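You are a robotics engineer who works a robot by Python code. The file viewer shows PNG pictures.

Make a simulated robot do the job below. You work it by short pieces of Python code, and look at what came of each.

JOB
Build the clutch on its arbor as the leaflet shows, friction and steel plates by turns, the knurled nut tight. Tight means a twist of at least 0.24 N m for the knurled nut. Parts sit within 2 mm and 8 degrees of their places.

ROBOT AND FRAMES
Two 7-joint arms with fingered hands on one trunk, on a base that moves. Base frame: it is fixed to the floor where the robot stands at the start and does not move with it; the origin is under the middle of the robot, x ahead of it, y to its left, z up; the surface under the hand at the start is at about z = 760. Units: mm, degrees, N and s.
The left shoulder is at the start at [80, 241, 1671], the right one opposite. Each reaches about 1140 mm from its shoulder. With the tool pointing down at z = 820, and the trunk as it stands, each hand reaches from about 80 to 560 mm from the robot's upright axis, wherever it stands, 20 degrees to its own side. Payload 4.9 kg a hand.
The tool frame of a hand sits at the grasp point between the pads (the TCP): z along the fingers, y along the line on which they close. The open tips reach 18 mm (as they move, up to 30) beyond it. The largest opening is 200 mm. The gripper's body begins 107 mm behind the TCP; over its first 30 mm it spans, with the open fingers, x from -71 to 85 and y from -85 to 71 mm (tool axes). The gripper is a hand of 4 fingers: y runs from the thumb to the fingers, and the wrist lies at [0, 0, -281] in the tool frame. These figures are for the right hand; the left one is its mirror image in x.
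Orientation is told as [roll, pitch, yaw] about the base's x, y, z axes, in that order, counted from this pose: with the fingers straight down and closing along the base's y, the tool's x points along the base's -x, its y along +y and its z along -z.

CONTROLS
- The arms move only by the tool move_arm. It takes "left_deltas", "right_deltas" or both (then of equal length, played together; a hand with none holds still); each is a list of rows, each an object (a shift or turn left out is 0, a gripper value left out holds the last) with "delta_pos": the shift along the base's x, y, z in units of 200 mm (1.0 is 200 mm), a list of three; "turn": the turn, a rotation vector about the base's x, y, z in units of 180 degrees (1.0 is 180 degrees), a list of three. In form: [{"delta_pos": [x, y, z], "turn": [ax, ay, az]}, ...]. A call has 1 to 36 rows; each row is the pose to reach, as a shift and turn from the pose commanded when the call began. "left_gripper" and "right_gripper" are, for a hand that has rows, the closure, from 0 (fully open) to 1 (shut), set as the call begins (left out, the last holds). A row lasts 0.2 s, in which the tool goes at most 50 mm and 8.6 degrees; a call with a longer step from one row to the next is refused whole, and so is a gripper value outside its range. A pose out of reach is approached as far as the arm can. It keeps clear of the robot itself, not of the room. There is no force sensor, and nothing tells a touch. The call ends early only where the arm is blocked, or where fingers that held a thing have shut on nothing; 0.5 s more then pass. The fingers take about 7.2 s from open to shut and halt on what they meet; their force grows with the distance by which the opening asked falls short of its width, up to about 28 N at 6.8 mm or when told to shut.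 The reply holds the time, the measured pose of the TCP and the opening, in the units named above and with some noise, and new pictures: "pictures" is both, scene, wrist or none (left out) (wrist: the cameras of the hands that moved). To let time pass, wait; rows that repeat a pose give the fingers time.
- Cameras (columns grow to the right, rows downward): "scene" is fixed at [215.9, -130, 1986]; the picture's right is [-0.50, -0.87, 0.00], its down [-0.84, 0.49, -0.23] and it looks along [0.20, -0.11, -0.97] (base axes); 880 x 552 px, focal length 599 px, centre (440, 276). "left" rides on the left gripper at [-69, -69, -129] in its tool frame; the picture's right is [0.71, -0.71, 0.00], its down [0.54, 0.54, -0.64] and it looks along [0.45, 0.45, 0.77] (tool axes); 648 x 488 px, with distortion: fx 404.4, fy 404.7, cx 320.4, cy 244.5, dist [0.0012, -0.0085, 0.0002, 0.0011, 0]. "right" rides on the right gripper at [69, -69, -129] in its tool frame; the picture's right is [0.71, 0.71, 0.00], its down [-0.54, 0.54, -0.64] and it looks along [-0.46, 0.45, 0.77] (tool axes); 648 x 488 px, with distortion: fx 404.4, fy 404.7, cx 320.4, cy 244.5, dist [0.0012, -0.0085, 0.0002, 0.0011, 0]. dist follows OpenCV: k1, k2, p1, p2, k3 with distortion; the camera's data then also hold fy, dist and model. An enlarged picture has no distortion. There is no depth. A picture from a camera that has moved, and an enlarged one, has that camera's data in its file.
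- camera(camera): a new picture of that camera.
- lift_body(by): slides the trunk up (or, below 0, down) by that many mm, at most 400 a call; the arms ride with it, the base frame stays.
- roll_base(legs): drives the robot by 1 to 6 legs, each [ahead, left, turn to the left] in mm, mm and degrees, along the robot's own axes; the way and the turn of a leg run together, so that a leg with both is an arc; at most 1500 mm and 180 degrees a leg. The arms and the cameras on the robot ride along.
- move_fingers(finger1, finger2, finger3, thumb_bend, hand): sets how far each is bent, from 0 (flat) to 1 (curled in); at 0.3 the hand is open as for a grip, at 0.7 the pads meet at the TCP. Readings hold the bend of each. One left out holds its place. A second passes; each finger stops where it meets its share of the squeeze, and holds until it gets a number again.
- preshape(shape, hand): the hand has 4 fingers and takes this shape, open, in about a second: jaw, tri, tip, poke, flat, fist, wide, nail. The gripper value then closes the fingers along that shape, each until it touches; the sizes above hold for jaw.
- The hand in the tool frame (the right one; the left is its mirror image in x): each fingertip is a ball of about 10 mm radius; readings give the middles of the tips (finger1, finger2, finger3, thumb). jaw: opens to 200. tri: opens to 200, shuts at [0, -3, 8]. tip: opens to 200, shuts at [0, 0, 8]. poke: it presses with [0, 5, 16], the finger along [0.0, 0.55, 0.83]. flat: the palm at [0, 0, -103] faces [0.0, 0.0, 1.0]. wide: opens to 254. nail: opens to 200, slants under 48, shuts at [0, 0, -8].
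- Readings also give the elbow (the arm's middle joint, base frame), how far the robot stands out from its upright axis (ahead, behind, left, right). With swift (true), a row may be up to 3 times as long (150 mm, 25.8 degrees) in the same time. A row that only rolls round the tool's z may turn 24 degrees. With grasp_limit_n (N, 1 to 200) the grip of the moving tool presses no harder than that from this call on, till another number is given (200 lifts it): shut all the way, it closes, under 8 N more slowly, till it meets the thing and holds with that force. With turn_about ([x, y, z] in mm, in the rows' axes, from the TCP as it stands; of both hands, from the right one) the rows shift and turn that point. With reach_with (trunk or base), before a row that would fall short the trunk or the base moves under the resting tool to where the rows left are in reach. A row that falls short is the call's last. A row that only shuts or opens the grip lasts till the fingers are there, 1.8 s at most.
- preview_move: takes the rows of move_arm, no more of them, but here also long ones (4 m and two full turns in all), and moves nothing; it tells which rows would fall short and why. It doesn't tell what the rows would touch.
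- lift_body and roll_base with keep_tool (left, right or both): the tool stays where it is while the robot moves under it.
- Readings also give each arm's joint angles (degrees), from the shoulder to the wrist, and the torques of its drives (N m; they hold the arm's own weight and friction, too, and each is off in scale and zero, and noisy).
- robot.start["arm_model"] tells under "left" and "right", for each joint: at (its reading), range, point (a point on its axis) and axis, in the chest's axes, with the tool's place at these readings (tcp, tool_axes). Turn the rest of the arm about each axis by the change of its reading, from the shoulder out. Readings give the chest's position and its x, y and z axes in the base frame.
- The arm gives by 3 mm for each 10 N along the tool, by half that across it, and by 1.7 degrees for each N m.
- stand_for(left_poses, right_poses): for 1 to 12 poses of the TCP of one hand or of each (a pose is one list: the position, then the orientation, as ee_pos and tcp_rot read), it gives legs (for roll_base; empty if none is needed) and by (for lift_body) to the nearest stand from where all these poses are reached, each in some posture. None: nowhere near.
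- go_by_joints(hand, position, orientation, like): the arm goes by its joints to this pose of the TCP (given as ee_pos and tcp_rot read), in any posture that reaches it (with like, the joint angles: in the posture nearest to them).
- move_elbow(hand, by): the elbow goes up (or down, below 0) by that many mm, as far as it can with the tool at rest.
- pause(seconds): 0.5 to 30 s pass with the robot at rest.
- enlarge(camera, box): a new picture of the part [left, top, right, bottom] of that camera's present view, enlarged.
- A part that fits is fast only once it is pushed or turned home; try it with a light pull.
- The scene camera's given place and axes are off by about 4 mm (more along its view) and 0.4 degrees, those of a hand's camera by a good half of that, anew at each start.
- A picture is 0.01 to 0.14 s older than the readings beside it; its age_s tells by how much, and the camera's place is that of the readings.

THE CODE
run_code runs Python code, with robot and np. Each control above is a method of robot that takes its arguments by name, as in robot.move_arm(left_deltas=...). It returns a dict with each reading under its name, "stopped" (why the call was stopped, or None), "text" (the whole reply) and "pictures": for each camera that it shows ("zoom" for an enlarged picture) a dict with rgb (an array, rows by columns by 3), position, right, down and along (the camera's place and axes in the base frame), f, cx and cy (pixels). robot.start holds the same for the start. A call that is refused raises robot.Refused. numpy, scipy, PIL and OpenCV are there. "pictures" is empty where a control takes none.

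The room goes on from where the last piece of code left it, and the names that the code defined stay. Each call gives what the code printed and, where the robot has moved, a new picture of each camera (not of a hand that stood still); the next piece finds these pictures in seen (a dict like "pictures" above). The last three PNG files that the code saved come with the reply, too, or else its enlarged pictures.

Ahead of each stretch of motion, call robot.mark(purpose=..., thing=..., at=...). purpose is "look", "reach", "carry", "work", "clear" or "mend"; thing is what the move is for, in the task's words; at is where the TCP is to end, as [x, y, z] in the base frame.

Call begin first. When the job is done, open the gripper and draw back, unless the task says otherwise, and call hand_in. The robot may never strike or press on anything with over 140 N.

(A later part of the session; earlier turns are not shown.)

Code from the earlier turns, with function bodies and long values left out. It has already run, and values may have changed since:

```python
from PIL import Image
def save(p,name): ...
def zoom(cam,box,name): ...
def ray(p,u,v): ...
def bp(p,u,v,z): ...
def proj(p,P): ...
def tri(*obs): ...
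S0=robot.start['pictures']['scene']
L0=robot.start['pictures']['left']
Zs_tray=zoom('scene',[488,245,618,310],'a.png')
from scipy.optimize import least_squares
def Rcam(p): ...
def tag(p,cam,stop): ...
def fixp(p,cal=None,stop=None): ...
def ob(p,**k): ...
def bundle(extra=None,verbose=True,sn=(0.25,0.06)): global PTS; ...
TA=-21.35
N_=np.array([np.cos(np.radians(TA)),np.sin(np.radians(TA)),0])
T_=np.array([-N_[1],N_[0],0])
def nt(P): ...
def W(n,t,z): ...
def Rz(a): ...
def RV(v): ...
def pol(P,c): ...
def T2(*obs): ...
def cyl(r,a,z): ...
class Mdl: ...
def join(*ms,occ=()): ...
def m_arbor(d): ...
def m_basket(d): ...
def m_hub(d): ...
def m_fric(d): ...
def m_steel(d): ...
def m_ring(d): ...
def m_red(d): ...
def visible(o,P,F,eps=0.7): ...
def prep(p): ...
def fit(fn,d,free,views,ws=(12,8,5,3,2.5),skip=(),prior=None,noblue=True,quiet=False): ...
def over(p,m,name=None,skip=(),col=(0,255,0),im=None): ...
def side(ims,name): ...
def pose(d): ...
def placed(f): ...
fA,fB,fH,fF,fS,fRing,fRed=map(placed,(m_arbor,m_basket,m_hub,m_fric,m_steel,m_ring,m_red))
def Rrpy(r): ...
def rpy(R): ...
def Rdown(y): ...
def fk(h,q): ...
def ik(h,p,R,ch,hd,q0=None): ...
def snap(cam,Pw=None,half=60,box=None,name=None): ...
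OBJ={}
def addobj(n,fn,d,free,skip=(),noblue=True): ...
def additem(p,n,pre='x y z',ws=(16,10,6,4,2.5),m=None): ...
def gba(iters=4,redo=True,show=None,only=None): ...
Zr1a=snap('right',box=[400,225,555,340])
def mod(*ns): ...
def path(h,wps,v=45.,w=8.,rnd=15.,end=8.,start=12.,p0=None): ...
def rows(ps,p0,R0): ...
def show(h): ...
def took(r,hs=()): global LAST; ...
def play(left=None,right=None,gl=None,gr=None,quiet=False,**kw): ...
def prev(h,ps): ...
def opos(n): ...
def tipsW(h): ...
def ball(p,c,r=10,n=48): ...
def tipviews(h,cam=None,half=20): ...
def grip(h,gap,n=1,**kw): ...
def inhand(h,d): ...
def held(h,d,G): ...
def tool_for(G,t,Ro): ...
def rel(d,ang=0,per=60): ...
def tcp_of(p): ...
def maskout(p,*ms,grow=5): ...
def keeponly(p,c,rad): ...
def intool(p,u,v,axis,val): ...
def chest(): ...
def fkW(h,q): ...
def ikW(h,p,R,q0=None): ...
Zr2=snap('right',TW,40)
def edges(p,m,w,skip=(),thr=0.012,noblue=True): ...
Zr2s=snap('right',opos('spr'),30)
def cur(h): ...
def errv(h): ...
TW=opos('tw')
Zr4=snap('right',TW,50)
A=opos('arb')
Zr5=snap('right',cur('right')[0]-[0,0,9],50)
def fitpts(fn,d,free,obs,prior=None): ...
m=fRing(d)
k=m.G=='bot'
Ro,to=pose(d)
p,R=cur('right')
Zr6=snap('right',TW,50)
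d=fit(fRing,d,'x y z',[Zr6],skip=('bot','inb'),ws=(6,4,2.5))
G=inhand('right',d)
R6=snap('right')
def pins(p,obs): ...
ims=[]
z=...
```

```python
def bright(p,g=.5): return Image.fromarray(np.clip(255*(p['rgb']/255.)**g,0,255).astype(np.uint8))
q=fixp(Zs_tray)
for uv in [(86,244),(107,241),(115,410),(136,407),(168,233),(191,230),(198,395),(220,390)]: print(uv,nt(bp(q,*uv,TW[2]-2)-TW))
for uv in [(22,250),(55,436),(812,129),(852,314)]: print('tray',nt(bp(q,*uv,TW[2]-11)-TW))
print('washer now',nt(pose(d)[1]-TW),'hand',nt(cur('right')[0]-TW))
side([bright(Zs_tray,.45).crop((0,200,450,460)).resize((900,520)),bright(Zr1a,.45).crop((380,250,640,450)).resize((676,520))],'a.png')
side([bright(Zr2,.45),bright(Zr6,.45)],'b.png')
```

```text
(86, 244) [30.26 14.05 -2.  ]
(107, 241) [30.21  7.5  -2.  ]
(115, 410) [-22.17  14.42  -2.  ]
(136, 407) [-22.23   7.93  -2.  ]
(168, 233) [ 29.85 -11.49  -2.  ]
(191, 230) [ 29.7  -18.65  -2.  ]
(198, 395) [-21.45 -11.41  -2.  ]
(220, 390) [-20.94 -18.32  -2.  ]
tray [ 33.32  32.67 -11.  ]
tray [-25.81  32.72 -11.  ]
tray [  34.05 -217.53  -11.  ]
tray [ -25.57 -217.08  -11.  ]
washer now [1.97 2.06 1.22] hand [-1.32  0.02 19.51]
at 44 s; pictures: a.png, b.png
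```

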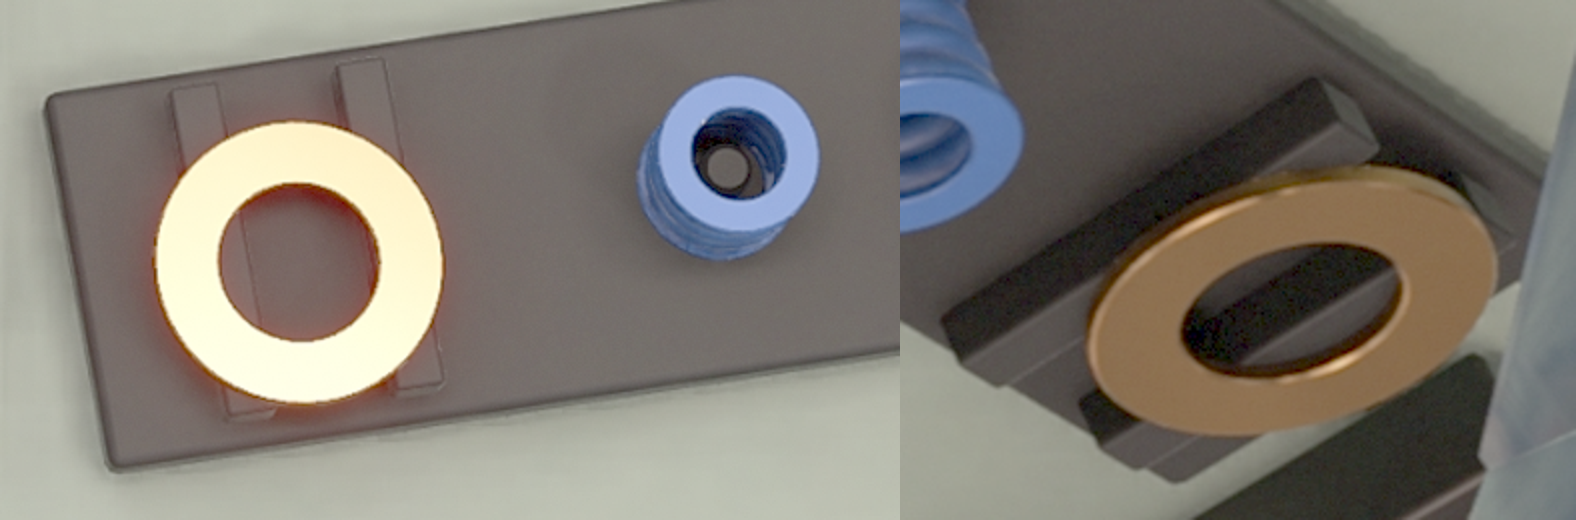

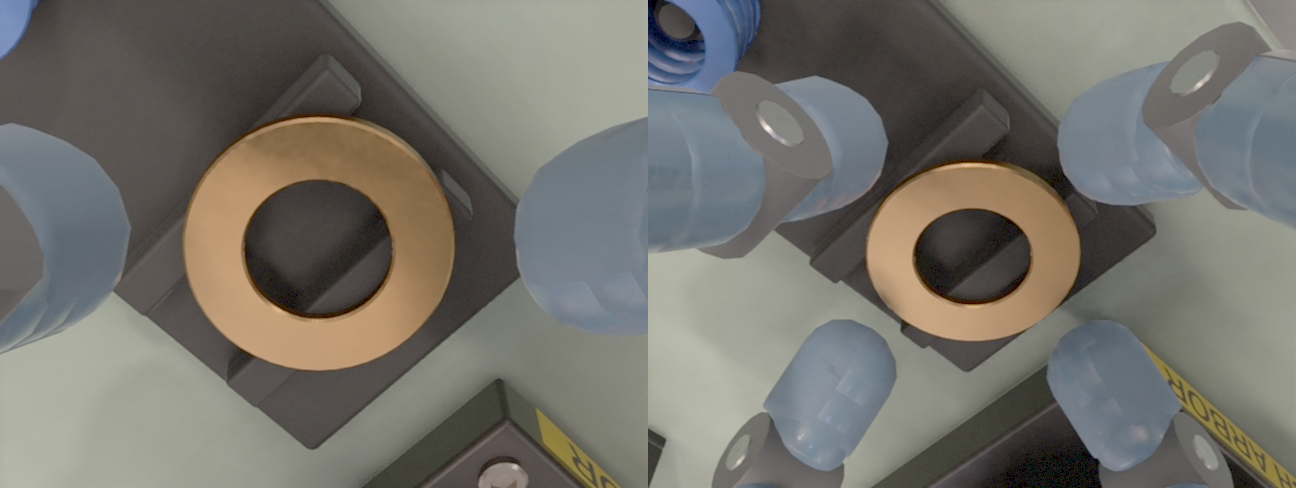

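```python
import os,glob
print(os.getcwd(),[f for f in sorted(os.listdir('.')) if 'zoom' not in f][:200])
def wristfit(p,c,r0=46):
    def fn(d): return ball(p,np.array([d['x'],d['y'],d['z']]),d['r'],120)
    d=dict(x=c[0],y=c[1],z=c[2],r=r0);d=fit(fn,d,'x y r',[p],ws=(8,5,3,2),noblue=False)
    o=fixp(p)['position'];v=(c-o)[:2]/(o[2]-c[2]);e=np.array([d['x'],d['y']])-c[:2]
    print('  shift',e,'slope',v,'as z',e@v/(v@v));return over(p,fn(d))
p,R=tcp_of(L0);im=wristfit(S0,p-281*R[:,2],42).crop((180,60,340,200)).resize((640,560))
p,R=cur('right');z=snap('scene',p-281*R[:,2],70);im2=wristfit(z,p-281*R[:,2],41)
p,R=cur('left');z=snap('scene',p-281*R[:,2],70);im3=wristfit(z,p-281*R[:,2],41)
side([im,im2,im3],'a.png')
```

```text
/workdir/runs/start0 ['.link', '.mark', '.new', '.shown', 'a.png', 'b.png', 'c.png', 'now.json', 'pics', 'printed.txt']
{'x': 580.1, 'y': -103.11, 'r': 40.9} vis 120 found 116 inl 92 med 0.60
  shift [-0.01 -1.49] slope [0.62 0.04] as z -0.17694319117808438
{'x': 359.6, 'y': -384.66, 'r': 40.95} vis 120 found 85 inl 46 med 0.94
  shift [ 1.33 -0.3 ] slope [ 0.16 -0.28] as z 2.7872880931342165
{'x': 992.08, 'y': 219.98, 'r': 40.86} vis 61 found 50 inl 34 med 0.69
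  shift [0.52 0.8 ] slope [0.9 0.4] as z 0.8089448500475259
at 44 s; pictures: none, as the robot has not moved
```

View /workdir/runs/start0/a.png

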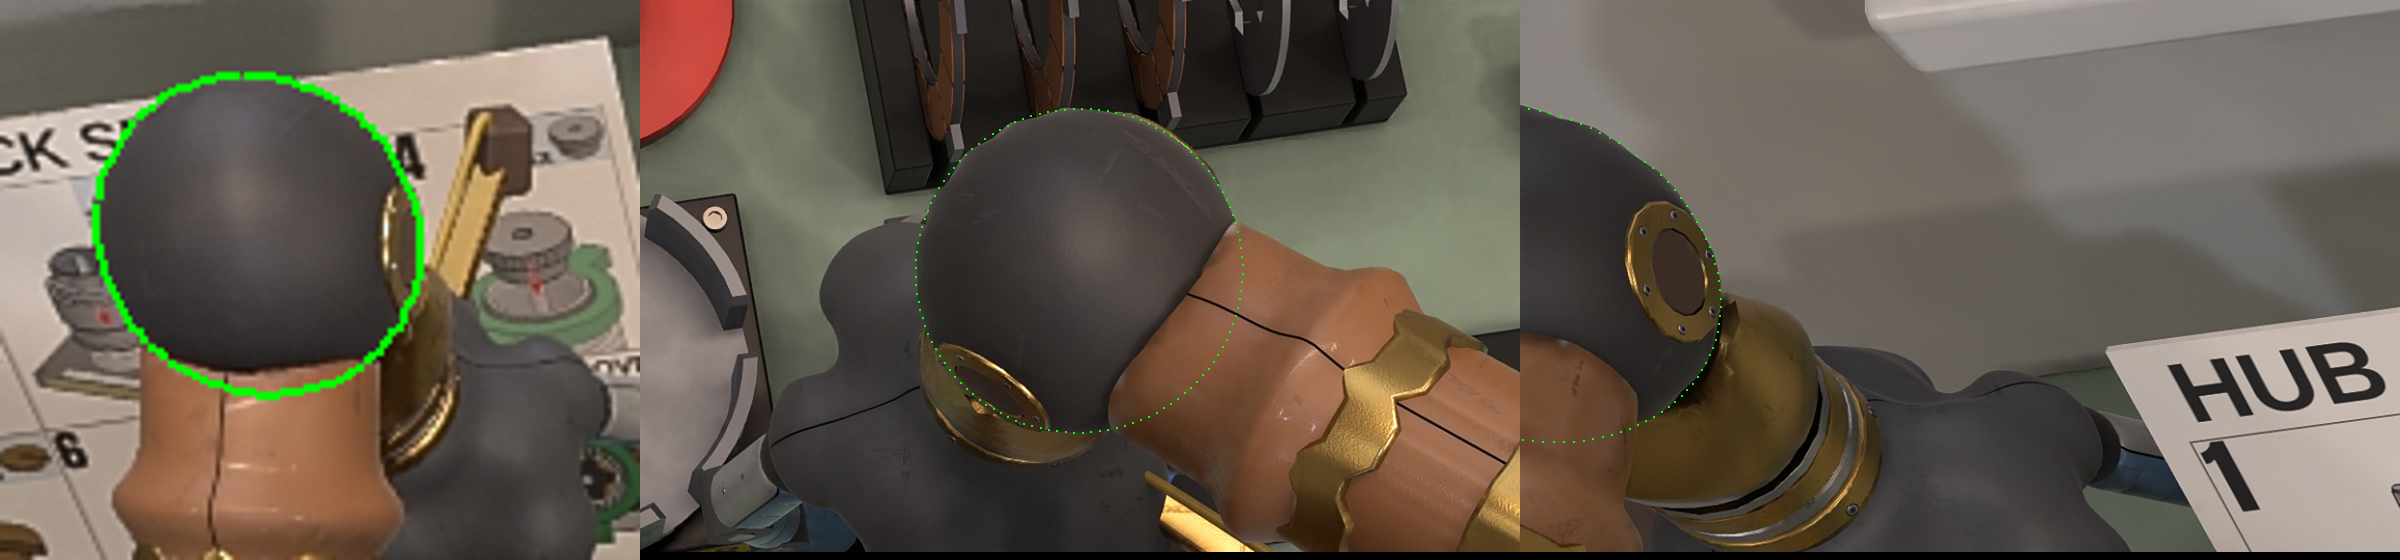

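```python
print(sorted(os.listdir('pics'))[:10],len(os.listdir('pics')))
tp=tipsW('left')
z=snap('scene',tp.mean(0)+[0,0,15],75);over(z,join(*[ball(z,c) for c in tp]),'b.png',im=bright(z,.6))
im=bright(Zr4,.45);over(Zr4,join(*[ball(Zr4,c) for c in np.array([[27.7, -1.3, 9.1], [0.9, 35.4, 8.5], [-35.7, -0.9, 7.6], [0.0, -23.5, 7.1]])@tcp_of(Zr4)[1].T+tcp_of(Zr4)[0]]),im=im)
im.crop((130,60,530,400)).resize((1000,850),Image.LANCZOS).save('c.png')
```

```text
['000_left.json', '000_left.png', '000_right.json', '000_right.png', '000_scene.json', '000_scene.png', '001_left.json', '001_left.png', '001_right.json', '001_right.png'] 354
at 44 s; pictures: b.png, c.png
```

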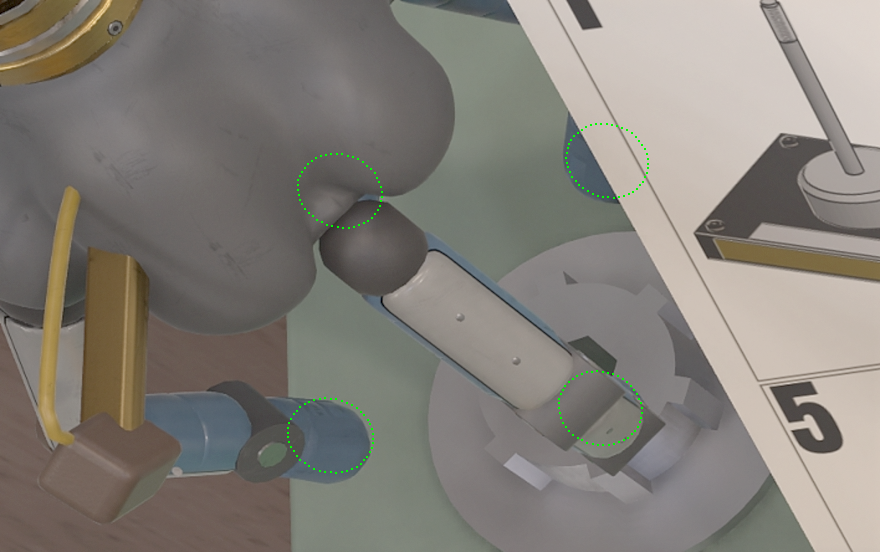

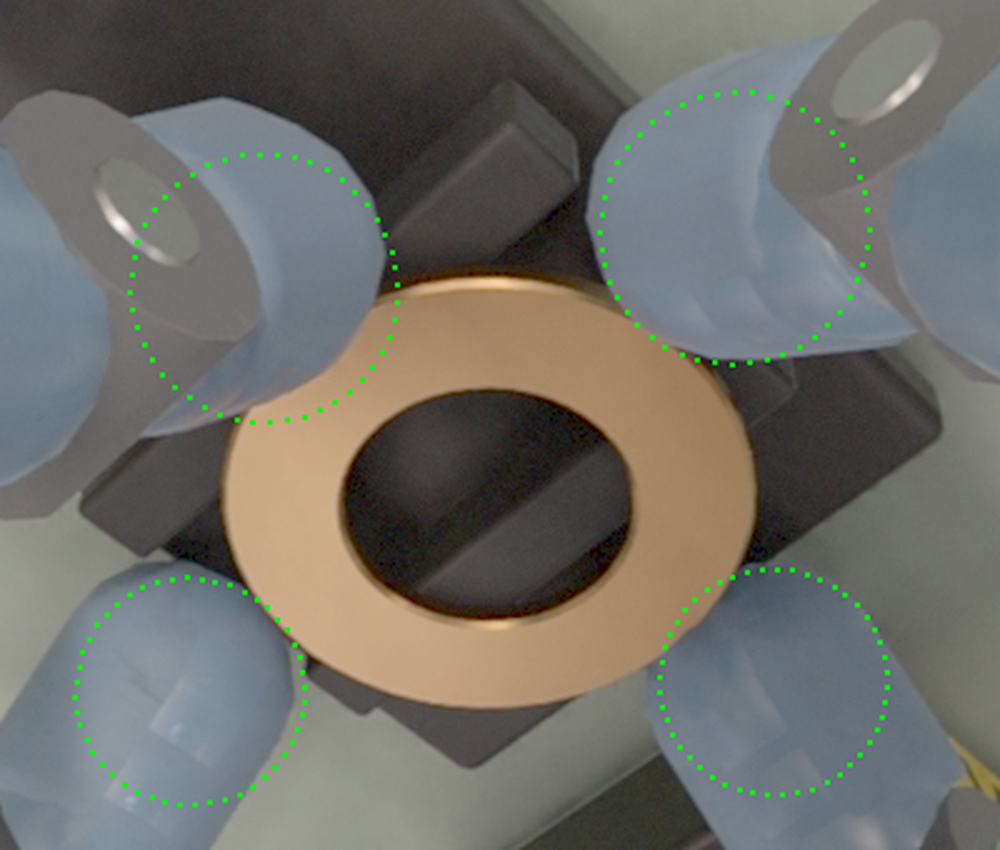

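```python
gba(4,show=['tw','arb']);TW=opos('tw')
for n,o in [('rail top',[(Zr1a,548.5,297),(Zr2,325,69),(Zs_tray,219,389)]),('rail foot',[(Zr1a,542.3,280),(Zr2,328,55)]),('rail top far',[(Zr1a,403.8,388.5),(Zr2,119,291),(Zs_tray,191,229.5)]),('rail foot far',[(Zr1a,396.5,374),(Zs_tray,185.5,235)]),('tray corner',[(Zr1a,487,436),(Zr2,311,448),(Zs_tray,22,249)])]:
    X,e=T2(*o);print(n,nt(X-TW),e)
dd=fit(fRing,{**OBJ['spr']['d'],'h':20},'h',[Zr1a,Zr2s],noblue=False,skip=('inb',),ws=(6,4,2.5));print('spring foot',dd['z']-dd['h']-TW[2])
z=snap('right',pose(d)[1]+W(-14,-14,-2),14);bright(z,.45).save('a.png');print(z['f'],(pose(d)[1]+W(-14,-14,-2)-z['position']))
```

```text
scene [-2.58  1.56 -2.83 -0.45  0.33  0.14] sd [0.67 0.96 1.74 0.04 0.03 0.02]
left [ 2.49 -1.89 -1.5   0.02  0.21  0.01] sd [0.29 1.13 1.34 0.05 0.05 0.04]
right [-1.03  0.   -1.35 -0.16  0.    0.06] sd [0.43 1.14 1.36 0.06 0.06 0.05]
arb {'x': 459.37, 'y': -297.65, 'z': 788.18, 'a': -21.4, 'rd': 39.98, 'rh': 11.58, 'rh2': 8.08, 'h1': 27.52, 'h2': 30.78, 'rt': 4.02, 'ht': 90.87, 'rs': 4.36, 'hs': -11.22, 'sx': 51.14, 'sy': 61.15} sd [0.27 0.26 1.73]
tw {'x': 360.61, 'y': -385.56, 'z': 777.55, 'ro': 22.06, 'ri': 12.15} sd [0.29 0.29 1.73]
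[('s0', 'arb', 239, 0.71), ('s0', 'tw', 120, 0.73), ('s0', 'wa', 120, 0.56), ('s0', 'nut', 120, 0.89), ('r1', 'nut', 120, 0.58)]
rail top [-20.57 -18.57  -3.68] [0.28, 0.41, 0.37]
rail foot [-21.39 -18.74  -9.4 ] [0.24, 0.24]
rail top far [ 29.98 -18.42  -3.54] [0.28, 0.62, 0.52]
rail foot far [ 30.27 -18.06 -10.05] [0.16, 0.16]
tray corner [ 33.91  32.14 -12.11] [0.35, 0.62, 0.35]
{'h': 18.92} vis 309 found 309 inl 295 med 0.26
spring foot -9.490098418806383
2925.6 [  75.54   31.96 -148.94]
at 44 s; pictures: a.png
```

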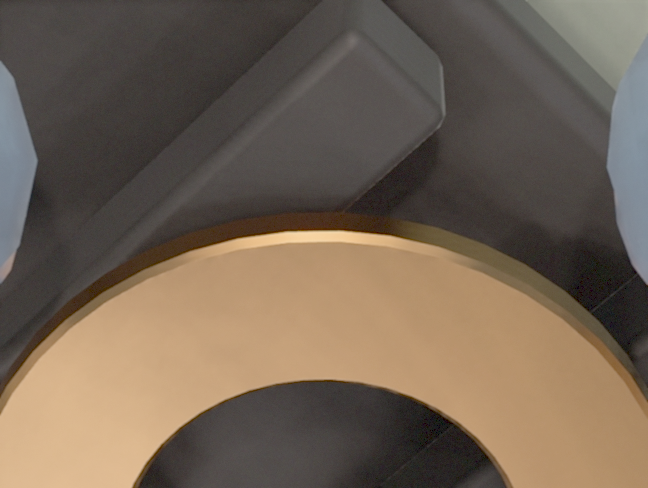

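```python
OBJ['tw']['d']['h']=3
d=fit(fRing,{**d,'h':3,'ro':22.06},'x y z',[Zr6],skip=('bot','inb'),ws=(6,4,2.5));Wp=pose(d)[1]
Rt=RV(-T_*8)@Rdown(TA);print(nt(-Rt[:,2]))
pt=Wp+W(0,-2.5,-0.3)-Rt@[0,0,8]
play(right=path('right',[(pt,Rt)],v=20,w=2.5,end=6),grasp_limit_n=6)
Zr7=snap('right',Wp,50)
d=fit(fRing,d,'x y z',[Zr7],skip=('bot','inb'),ws=(16,10,6,4,2.5));G=inhand('right',d);print(G[1])
over(Zr7,join(fRing(d),*[ball(Zr7,c) for c in tipsW('right')]),'a.png',im=bright(Zr7,.6))
```

```text
{'x': 363.58, 'y': -384.24, 'z': 778.37} vis 120 found 117 inl 103 med 0.38
[-0.14  0.    0.99]
TEXT ["right joints allow a turn about the tool's z of: [240.0, -160.0]"]
right t 45.1 pos [362.9, -386.2, 786.0] rot [-0.2, -7.6, -21.2] gap 54.1 bend [0.59, 0.59, 0.59, 0.59] 
   tips [[35.7, 0.5, 7.6], [0.1, 35.5, 7.9], [-35.7, 0.7, 7.9], [-0.1, -34.5, 7.8]] 
   q [79.2, 57.2, -131.0, 111.5, 35.7, -66.4, -43.5] tau [-1.25, 23.57, 7.64, 11.42, -0.7, 0.83, 0.0] elbow [ 145. -474. 1224.] chest [107.4, 103.1, 1490.1]
   rows 5 miss [1.49 0.12 1.96] [-0.02  0.44  0.09]
{'x': 365.38, 'y': -383.93, 'z': 778.12} vis 120 found 118 inl 108 med 0.46
[-0.03  2.81  9.91]
at 45 s; pictures: scene, right, a.png
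```

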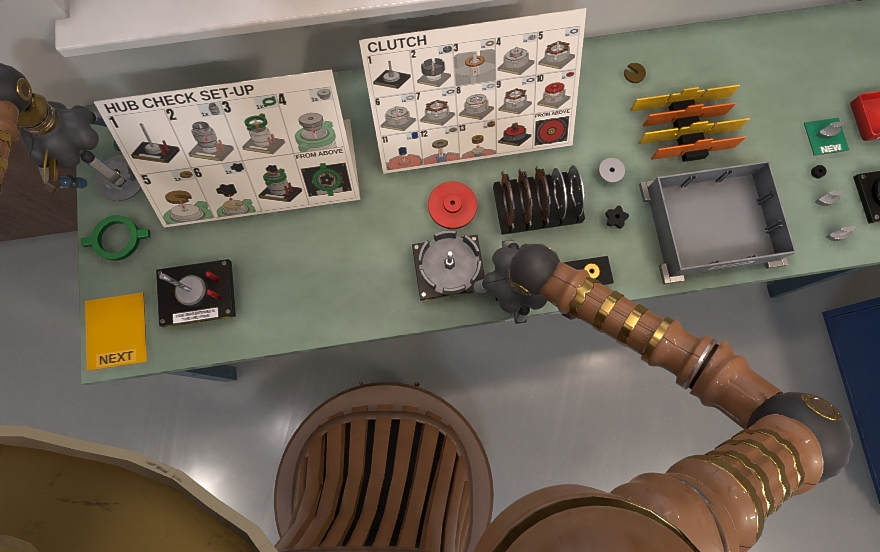

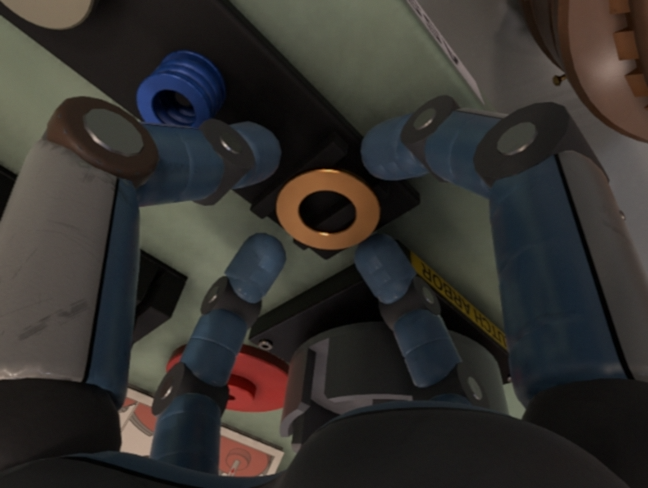

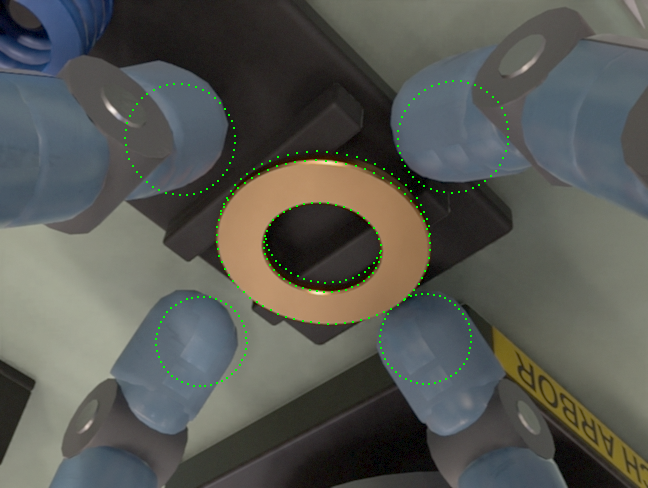

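```python
def fingers(h,**k): return took(robot.move_fingers(hand=h,**k),[h])
fingers('right',finger2=0.66,thumb_bend=0.66)
Zr8=snap('right',Wp,50)
d=fit(fRing,{**d,'rx':0,'ry':0},'x y z rx ry',[Zr8],skip=('bot','inb'),ws=(16,10,6,4,2.5));G=inhand('right',d);print(G[1])
side([over(Zr8,join(fRing(d),*[ball(Zr8,c) for c in tipsW('right')]),im=bright(Zr8,.6)),bright(Zr8,.5)],'a.png')
```

```text
right t 46.0 pos [362.5, -387.0, 789.1] rot [-0.6, -7.6, -21.1] gap 34.6 bend [0.59, 0.6, 0.59, 0.61] 
   tips [[35.7, 0.5, 7.6], [0.6, 36.0, 8.8], [-35.7, 0.7, 7.9], [0.0, -33.7, 8.7]] 
   q [79.1, 57.2, -130.9, 111.6, 35.6, -66.7, -43.3] tau [-0.69, 22.88, 6.6, 10.86, -0.26, 0.87, 0.01] elbow [ 148. -475. 1227.] chest [107.8, 103.6, 1491.2]
{'x': 364.32, 'y': -384.54, 'z': 777.12, 'rx': -0.13, 'ry': -0.33} vis 120 found 117 inl 104 med 0.40
[ 0.41  3.4  10.83]
at 46 s; pictures: scene, right, a.png
```

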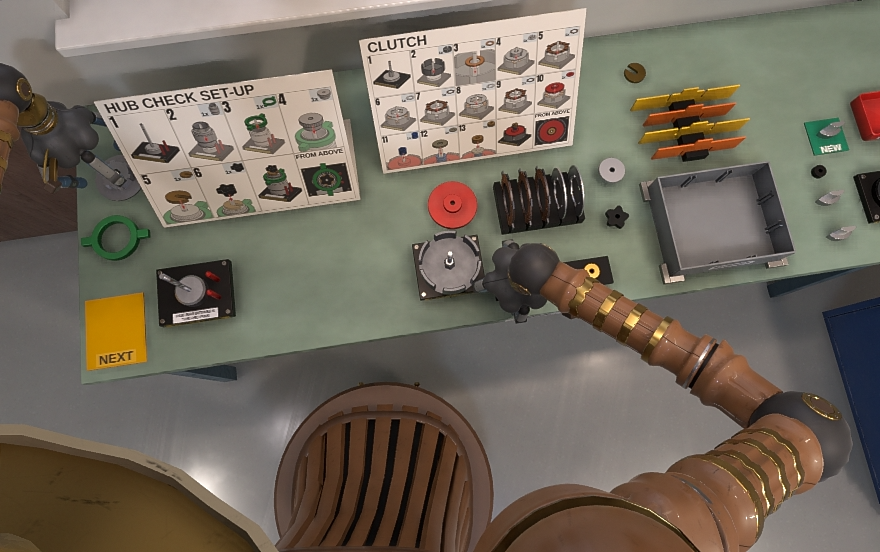

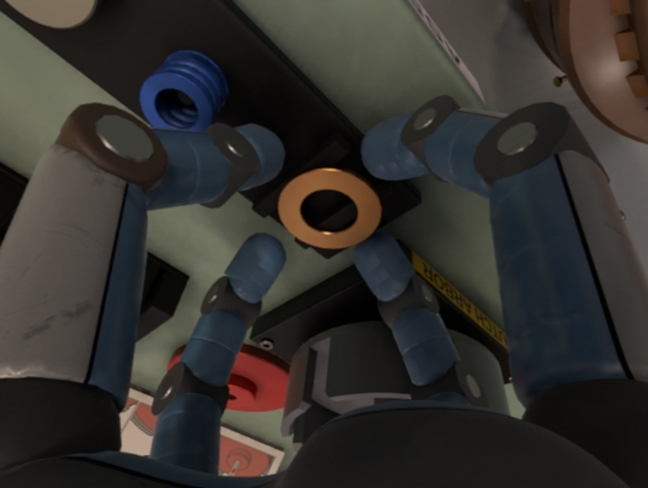

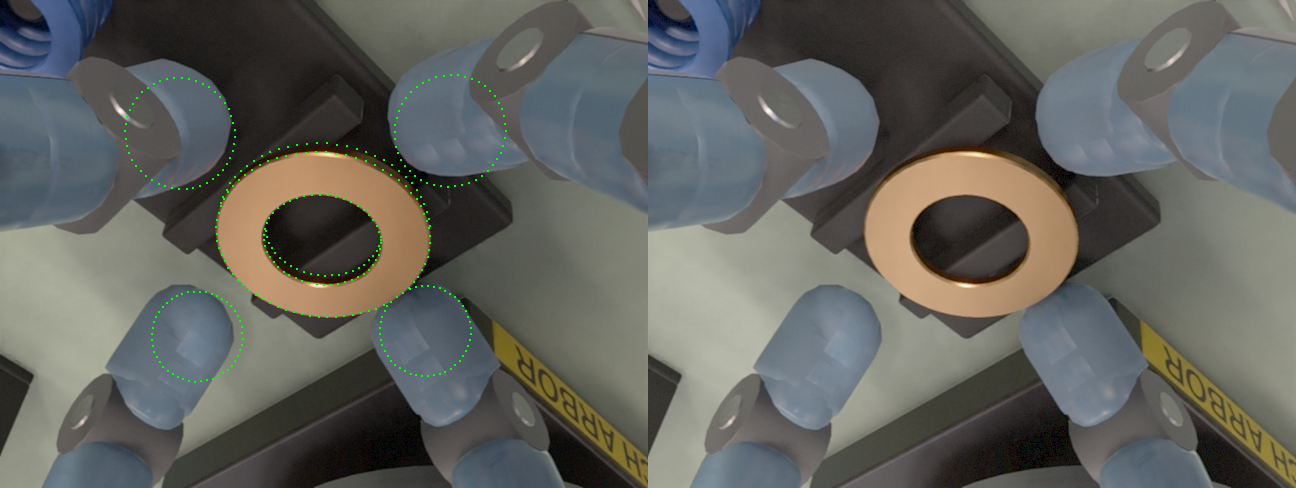

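```python
def nudge(h,dp=(0,0,0),rv=(0,0,0),n=1,hold=0,about=None,**kw):
    rs=[dict(delta_pos=[float(x)*(i+1)/n/200 for x in dp],turn=[float(x)*(i+1)/n/180 for x in rv]) for i in range(n)];rs+=[rs[-1]]*hold
    if about is not None: kw['turn_about']=[float(x) for x in about]
    return took(robot.move_arm(**{h+'_deltas':rs},**kw),[h])
nudge('right',[0,0,2.2],n=2,hold=3)
Zr8=snap('right',Wp,50)
d=fit(fRing,{**d,'rx':0,'ry':0},'x y z rx ry',[Zr8],skip=('bot','inb'),ws=(16,10,6,4,2.5));G=inhand('right',d);print(G[1])
side([over(Zr8,join(fRing(d),*[ball(Zr8,c) for c in tipsW('right')]),im=bright(Zr8,.6)),bright(Zr8,.5)],'a.png')
```

```text
TEXT ["right joints allow a turn about the tool's z of: [240.0, -160.0]"]
right t 47.3 pos [363.1, -387.6, 789.0] rot [-0.3, -7.6, -21.1] gap 33.2 bend [0.59, 0.6, 0.59, 0.62] 
   tips [[35.7, 0.5, 7.6], [-0.5, 36.0, 8.4], [-35.7, 0.7, 7.9], [-0.3, -31.9, 9.4]] 
   q [79.2, 57.4, -130.9, 111.8, 35.7, -66.5, -43.4] tau [-1.19, 23.56, 6.68, 11.26, -0.18, 0.58, 0.07] elbow [ 146. -475. 1227.] chest [107.9, 103.4, 1491.3]
{'x': 364.17, 'y': -385.09, 'z': 776.93, 'rx': -0.11, 'ry': -0.41} vis 120 found 115 inl 100 med 0.45
[ 0.41  2.77 11.94]
at 47 s; pictures: scene, a.png
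```

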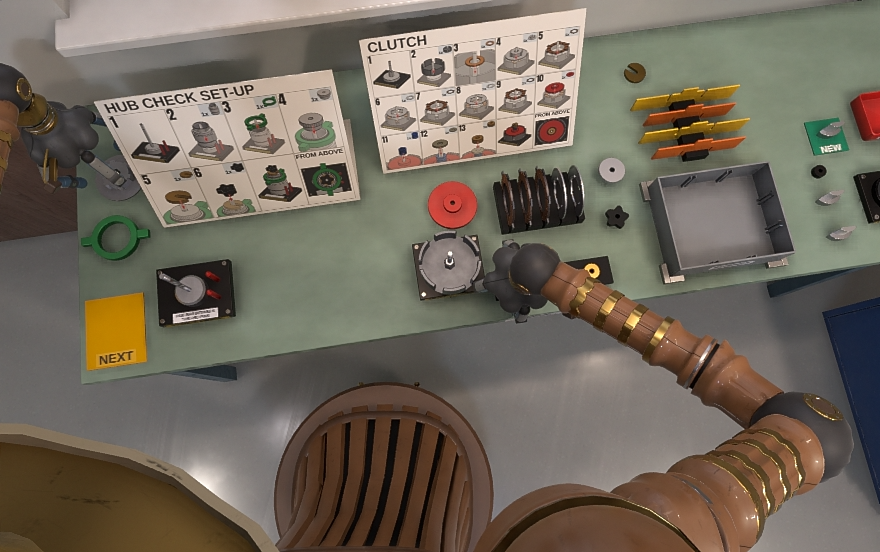

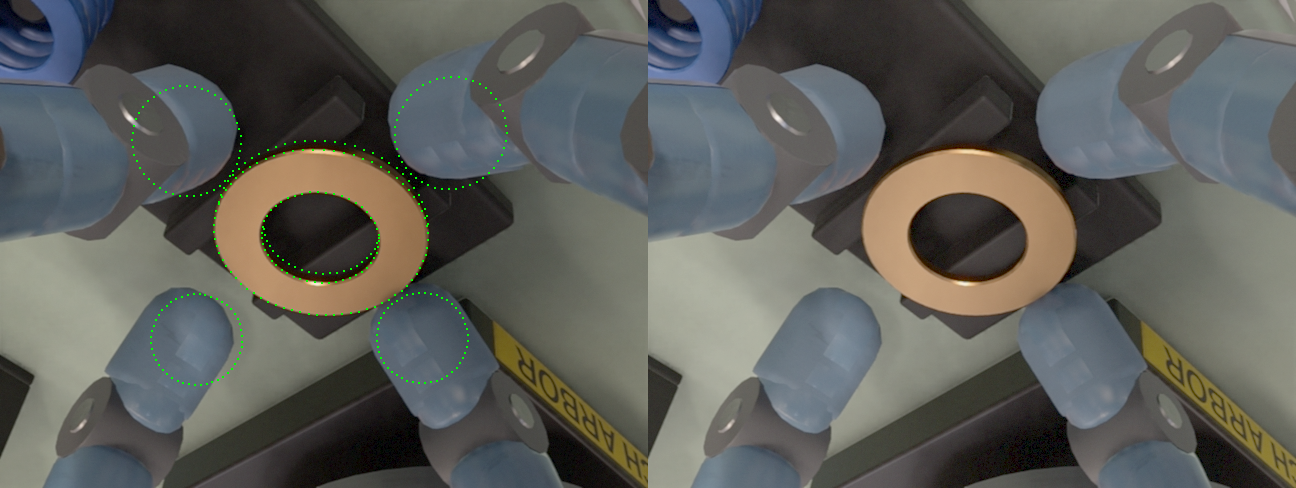

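```python
fingers('right',finger2=0.585,thumb_bend=0.605)
nudge('right',[0,0,1.0],grasp_limit_n=8)
def lookring(h,d,free='x y z rx ry',half=50,name='a.png',ws=(16,10,6,4,2.5),noblue=True):
    z=snap(h,pose(d)[1],half)
    d=fit(fRing,{'rx':0,'ry':0,**d},free,[z],skip=('bot','inb'),ws=ws,noblue=noblue);G=inhand(h,d);print('  in hand',G[1],'normal',nt(pose(d)[0][:,2]))
    if name: side([over(z,join(fRing(d),*[ball(z,c) for c in tipsW(h)]),im=bright(z,.6)),bright(z,.5)],name)
    return d,G,z
d,G,z=lookring('right',d,name=None)
if 10.3<G[1][2]<11.8:
    fingers('right',finger2=0.66,thumb_bend=0.66)
d,G,z=lookring('right',d)
```

```text
right t 48.7 pos [363.9, -386.6, 788.2] rot [-0.1, -7.7, -21.2] gap 37.9 bend [0.59, 0.58, 0.59, 0.59] 
   tips [[35.7, 0.5, 7.6], [0.2, 39.4, 7.8], [-35.7, 0.7, 7.9], [-0.6, -38.3, 9.4]] 
   q [79.2, 57.3, -130.9, 111.8, 35.9, -66.4, -43.5] tau [-0.36, 25.53, 7.51, 10.99, -0.68, 0.16, 0.08] elbow [ 146. -475. 1227.] chest [108.1, 103.4, 1491.2]
TEXT ["right joints allow a turn about the tool's z of: [240.0, -160.0]"]
right t 49.4 pos [363.8, -387.0, 788.6] rot [0.0, -7.7, -21.2] gap 35.0 bend [0.59, 0.58, 0.59, 0.61] 
   tips [[35.7, 0.5, 7.6], [0.1, 40.4, 8.4], [-35.7, 0.7, 7.9], [-0.2, -34.8, 9.6]] 
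   q [79.2, 57.4, -130.9, 111.8, 36.0, -66.4, -43.5] tau [-0.02, 23.91, 7.47, 11.73, -0.45, 0.49, -0.04] elbow [ 144. -477. 1225.] chest [108.0, 103.1, 1491.2]
{'x': 364.06, 'y': -385.97, 'z': 777.85, 'rx': 0.08, 'ry': -0.41} vis 120 found 117 inl 103 med 0.44
  in hand [ 0.44  2.36 12.17] normal [-0.01 -0.    1.  ]
{'x': 364.11, 'y': -385.97, 'z': 777.82, 'rx': 0.13, 'ry': -0.43} vis 120 found 116 inl 104 med 0.36
  in hand [ 0.4   2.38 12.2 ] normal [-0.01 -0.    1.  ]
at 49 s; pictures: scene, a.png
```

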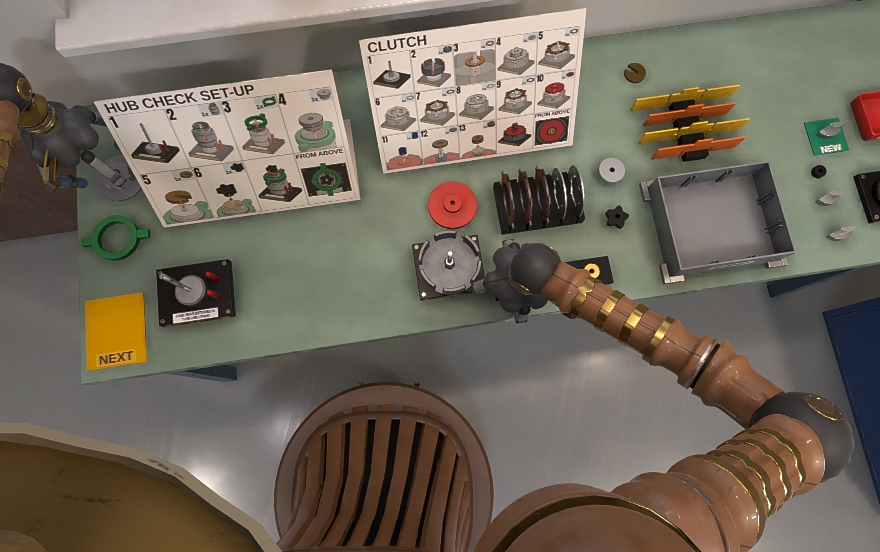

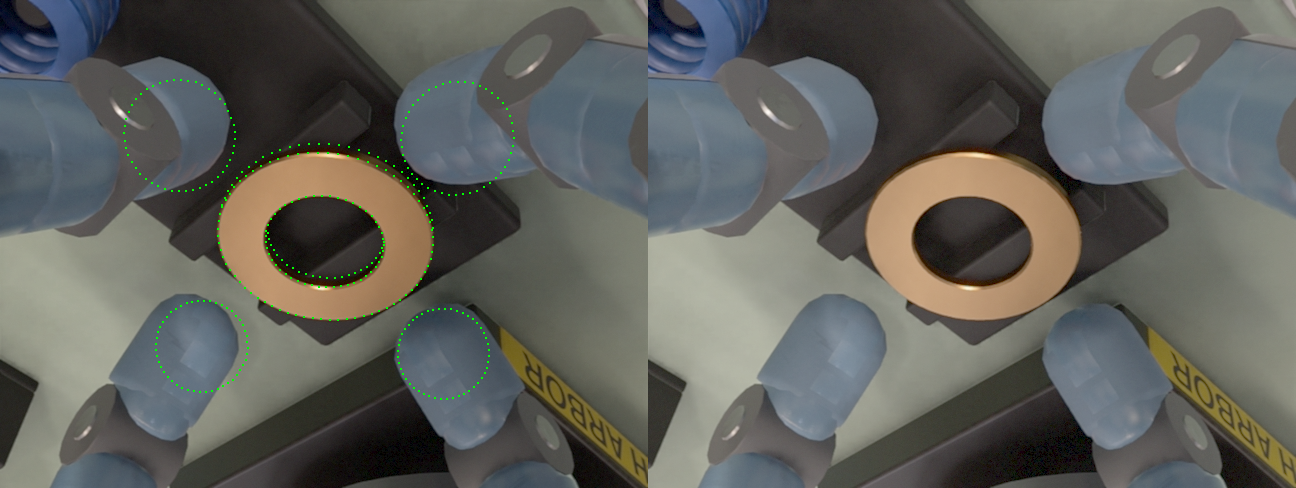

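```python
nudge('right',[0,0,-0.2],rv=-N_*1.3,about=W(0,-29,-9),n=1)
fingers('right',finger2=0.66,thumb_bend=0.66)
d,G,z=lookring('right',d)
```

```text
TEXT ["right joints allow a turn about the tool's z of: [240.0, -160.0]"]
right t 50.1 pos [364.0, -386.8, 787.7] rot [-1.0, -7.9, -21.1] gap 36.6 bend [0.59, 0.59, 0.59, 0.6] 
   tips [[35.7, 0.5, 7.6], [-1.9, 37.9, 8.6], [-35.7, 0.7, 7.9], [-0.3, -36.6, 9.5]] 
   q [79.1, 57.1, -131.2, 112.0, 34.7, -67.0, -42.7] tau [-0.27, 23.32, 7.24, 12.47, -0.29, 0.48, -0.02] elbow [ 147. -472. 1223.] chest [108.2, 103.2, 1491.2]
right t 51.4 pos [362.9, -387.0, 790.0] rot [-1.5, -7.9, -21.0] gap 29.1 bend [0.59, 0.59, 0.59, 0.65] 
   tips [[35.7, 0.5, 7.6], [0.1, 36.9, 7.5], [-35.7, 0.7, 7.9], [0.8, -24.8, 9.6]] 
   q [78.9, 57.2, -131.1, 112.1, 34.4, -67.5, -42.5] tau [-1.48, 21.51, 6.39, 12.56, 0.23, 0.99, 0.06] elbow [ 147. -472. 1223.] chest [107.8, 103.3, 1491.3]
{'x': 364.23, 'y': -383.74, 'z': 779.39, 'rx': -0.14, 'ry': -0.26} vis 120 found 113 inl 101 med 0.42
  in hand [ 0.73  4.08 11.85] normal [-0.01  0.    1.  ]
at 51 s; pictures: scene, right, a.png
```

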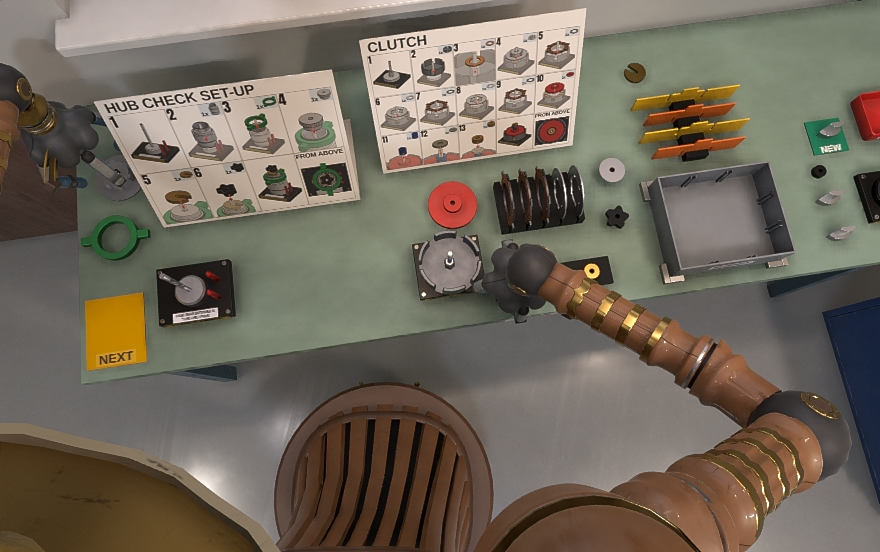

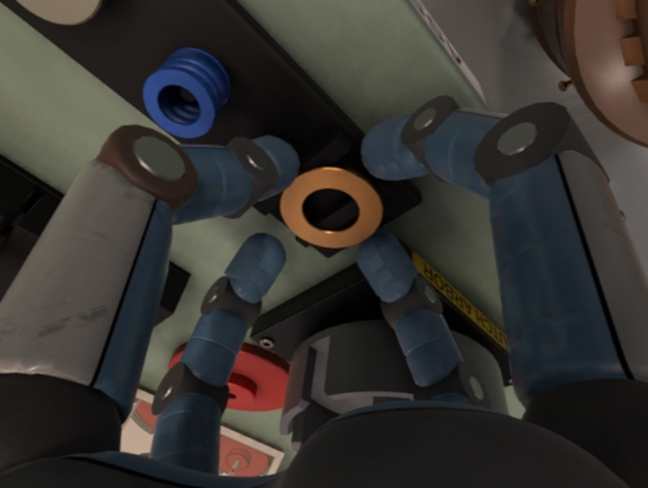

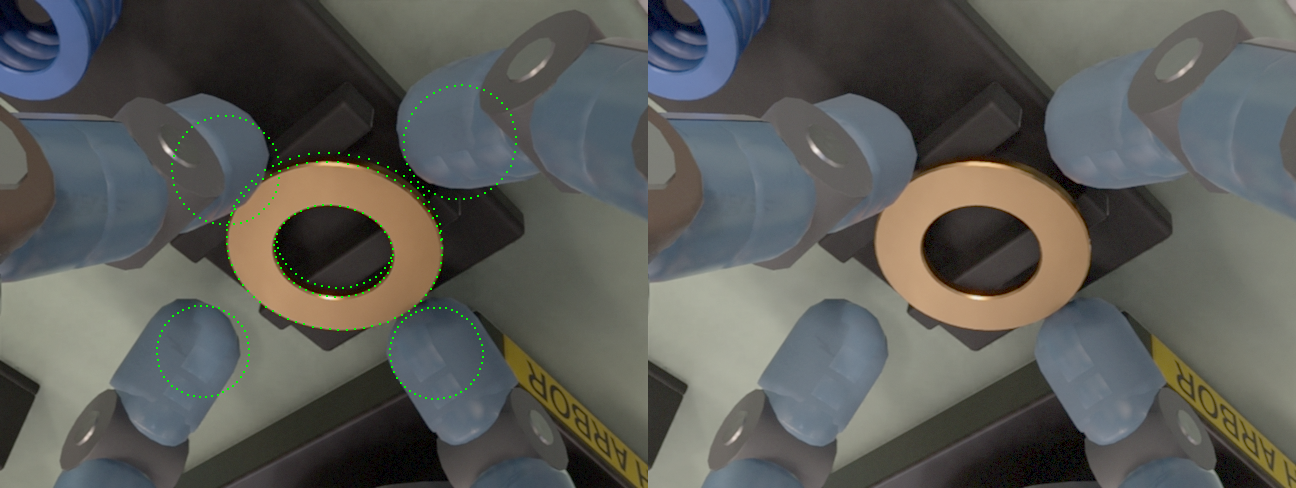

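```python
robot.mark(purpose='carry',thing='thrust washer',at=[float(A[0]),float(A[1]),830])
nudge('right',[0,0,8],n=4)
d,G,z=lookring('right',held('right',d,G))
```

```text
TEXT ["right joints allow a turn about the tool's z of: [240.0, -160.0]"]
right t 52.7 pos [363.6, -385.1, 795.4] rot [-1.5, -7.8, -20.9] gap 27.0 bend [0.59, 0.6, 0.59, 0.66] 
   tips [[35.7, 0.5, 7.6], [1.8, 35.5, 8.2], [-35.7, 0.7, 7.9], [0.3, -21.8, 9.5]] 
   q [78.9, 57.5, -130.9, 113.0, 34.7, -68.1, -42.3] tau [-0.01, 24.7, 8.37, 12.1, -0.52, 0.42, -0.04] elbow [ 146. -475. 1226.] chest [108.2, 103.4, 1491.2]
{'x': 366.75, 'y': -376.51, 'z': 777.96, 'rx': -7.35, 'ry': 2.78} vis 115 found 102 inl 96 med 0.41
  in hand [ 1.53 10.85 17.29] normal [-0.    0.14  0.99]
at 53 s; pictures: scene, right, a.png
```

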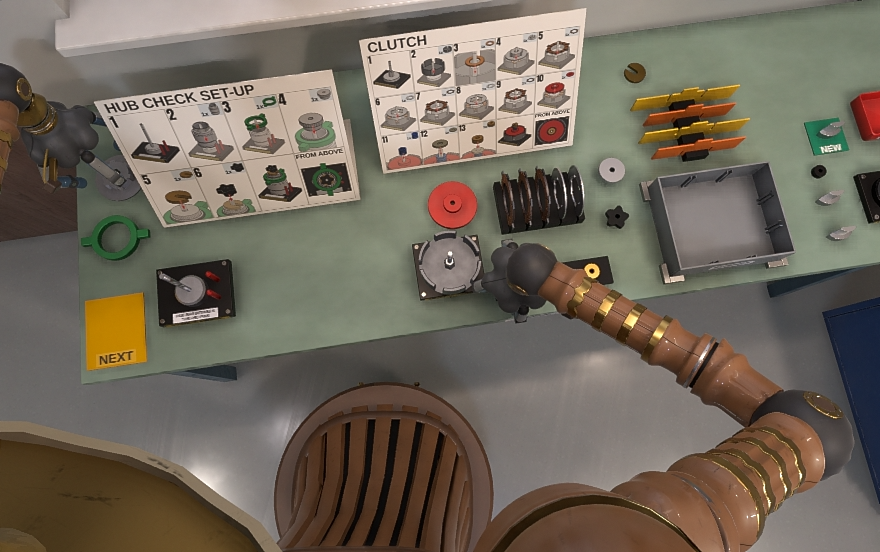

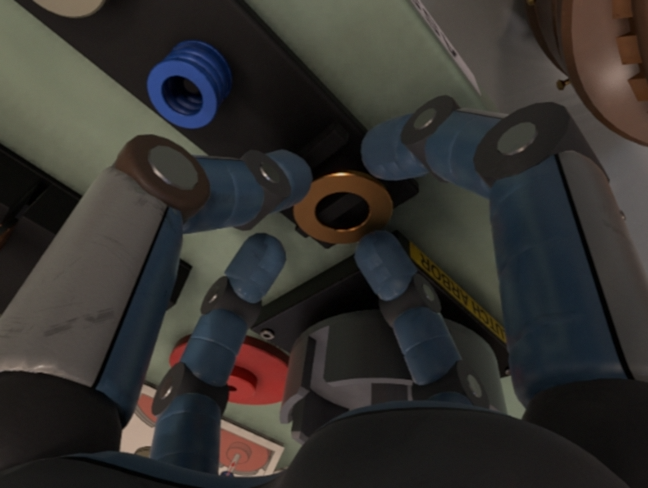

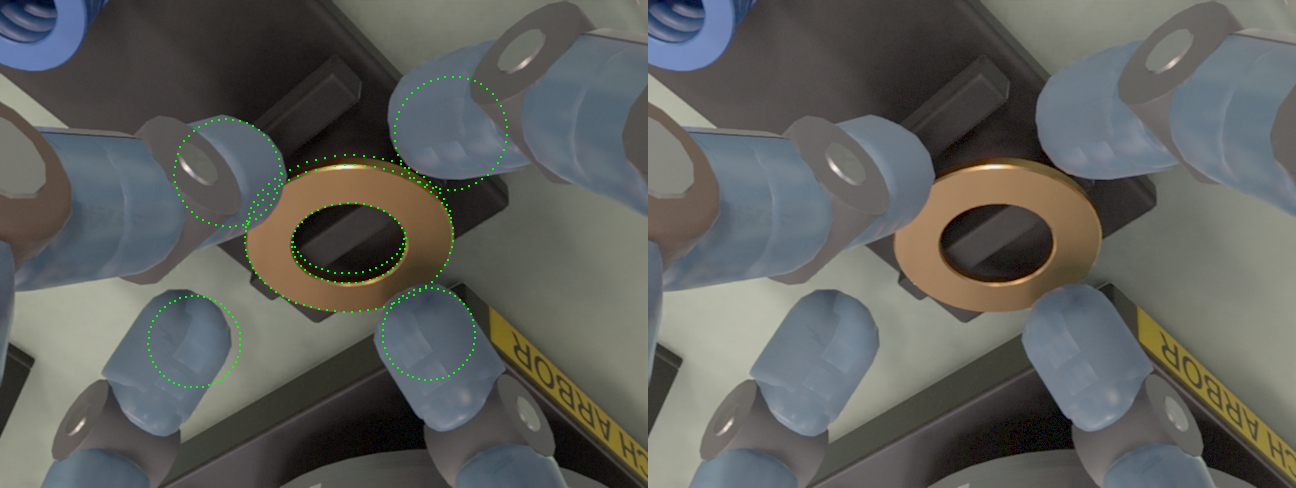

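```python
robot.mark(purpose='mend',thing='thrust washer',at=[float(TW[0]),float(TW[1]),789])
nudge('right',[0,0,5.5],n=3)
fingers('right',finger2=0.585,thumb_bend=0.6,finger3=0.55)
d,G,z=lookring('right',{**OBJ['tw']['d'],'x':d['x'],'y':d['y']});print(nt(pose(d)[1]-TW),nt(cur('right')[0]-TW))
zs=snap('scene',TW+W(0,20,0),70,name='b.png')
```

```text
TEXT ["right joints allow a turn about the tool's z of: [240.0, -160.0]"]
right t 53.7 pos [363.2, -386.1, 800.1] rot [-1.4, -7.9, -21.0] gap 25.9 bend [0.59, 0.6, 0.59, 0.66] 
   tips [[35.7, 0.5, 7.6], [1.8, 35.5, 8.2], [-35.7, 0.7, 7.9], [-0.5, -19.9, 7.8]] 
   q [79.0, 57.9, -130.6, 113.7, 35.1, -68.6, -42.1] tau [-0.37, 25.17, 8.26, 12.51, -0.56, 0.31, -0.01] elbow [ 148. -478. 1230.] chest [108.2, 103.1, 1491.2]
right t 55.0 pos [363.2, -386.0, 800.0] rot [-1.4, -7.9, -21.0] gap 31.5 bend [0.59, 0.58, 0.57, 0.61] 
   tips [[35.7, 0.5, 7.6], [-0.7, 40.9, 7.6], [-43.3, 0.3, 7.6], [0.6, -29.1, 7.5]] 
   q [79.0, 57.9, -130.6, 113.7, 35.0, -68.6, -42.1] tau [-0.15, 24.96, 8.07, 12.34, -0.64, 0.32, -0.01] elbow [ 148. -478. 1230.] chest [108.2, 103.1, 1491.2]
{'x': 368.59, 'y': -375.49, 'z': 777.37, 'rx': -0.3, 'ry': -0.46} vis 117 found 117 inl 101 med 0.34
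  in hand [ 2.69 11.09 23.55] normal [-0.01  0.    1.  ]
[ 3.76 12.29 -0.18] [ 3.21  1.79 23.78]
at 55 s; pictures: scene, right, a.png, b.png
```

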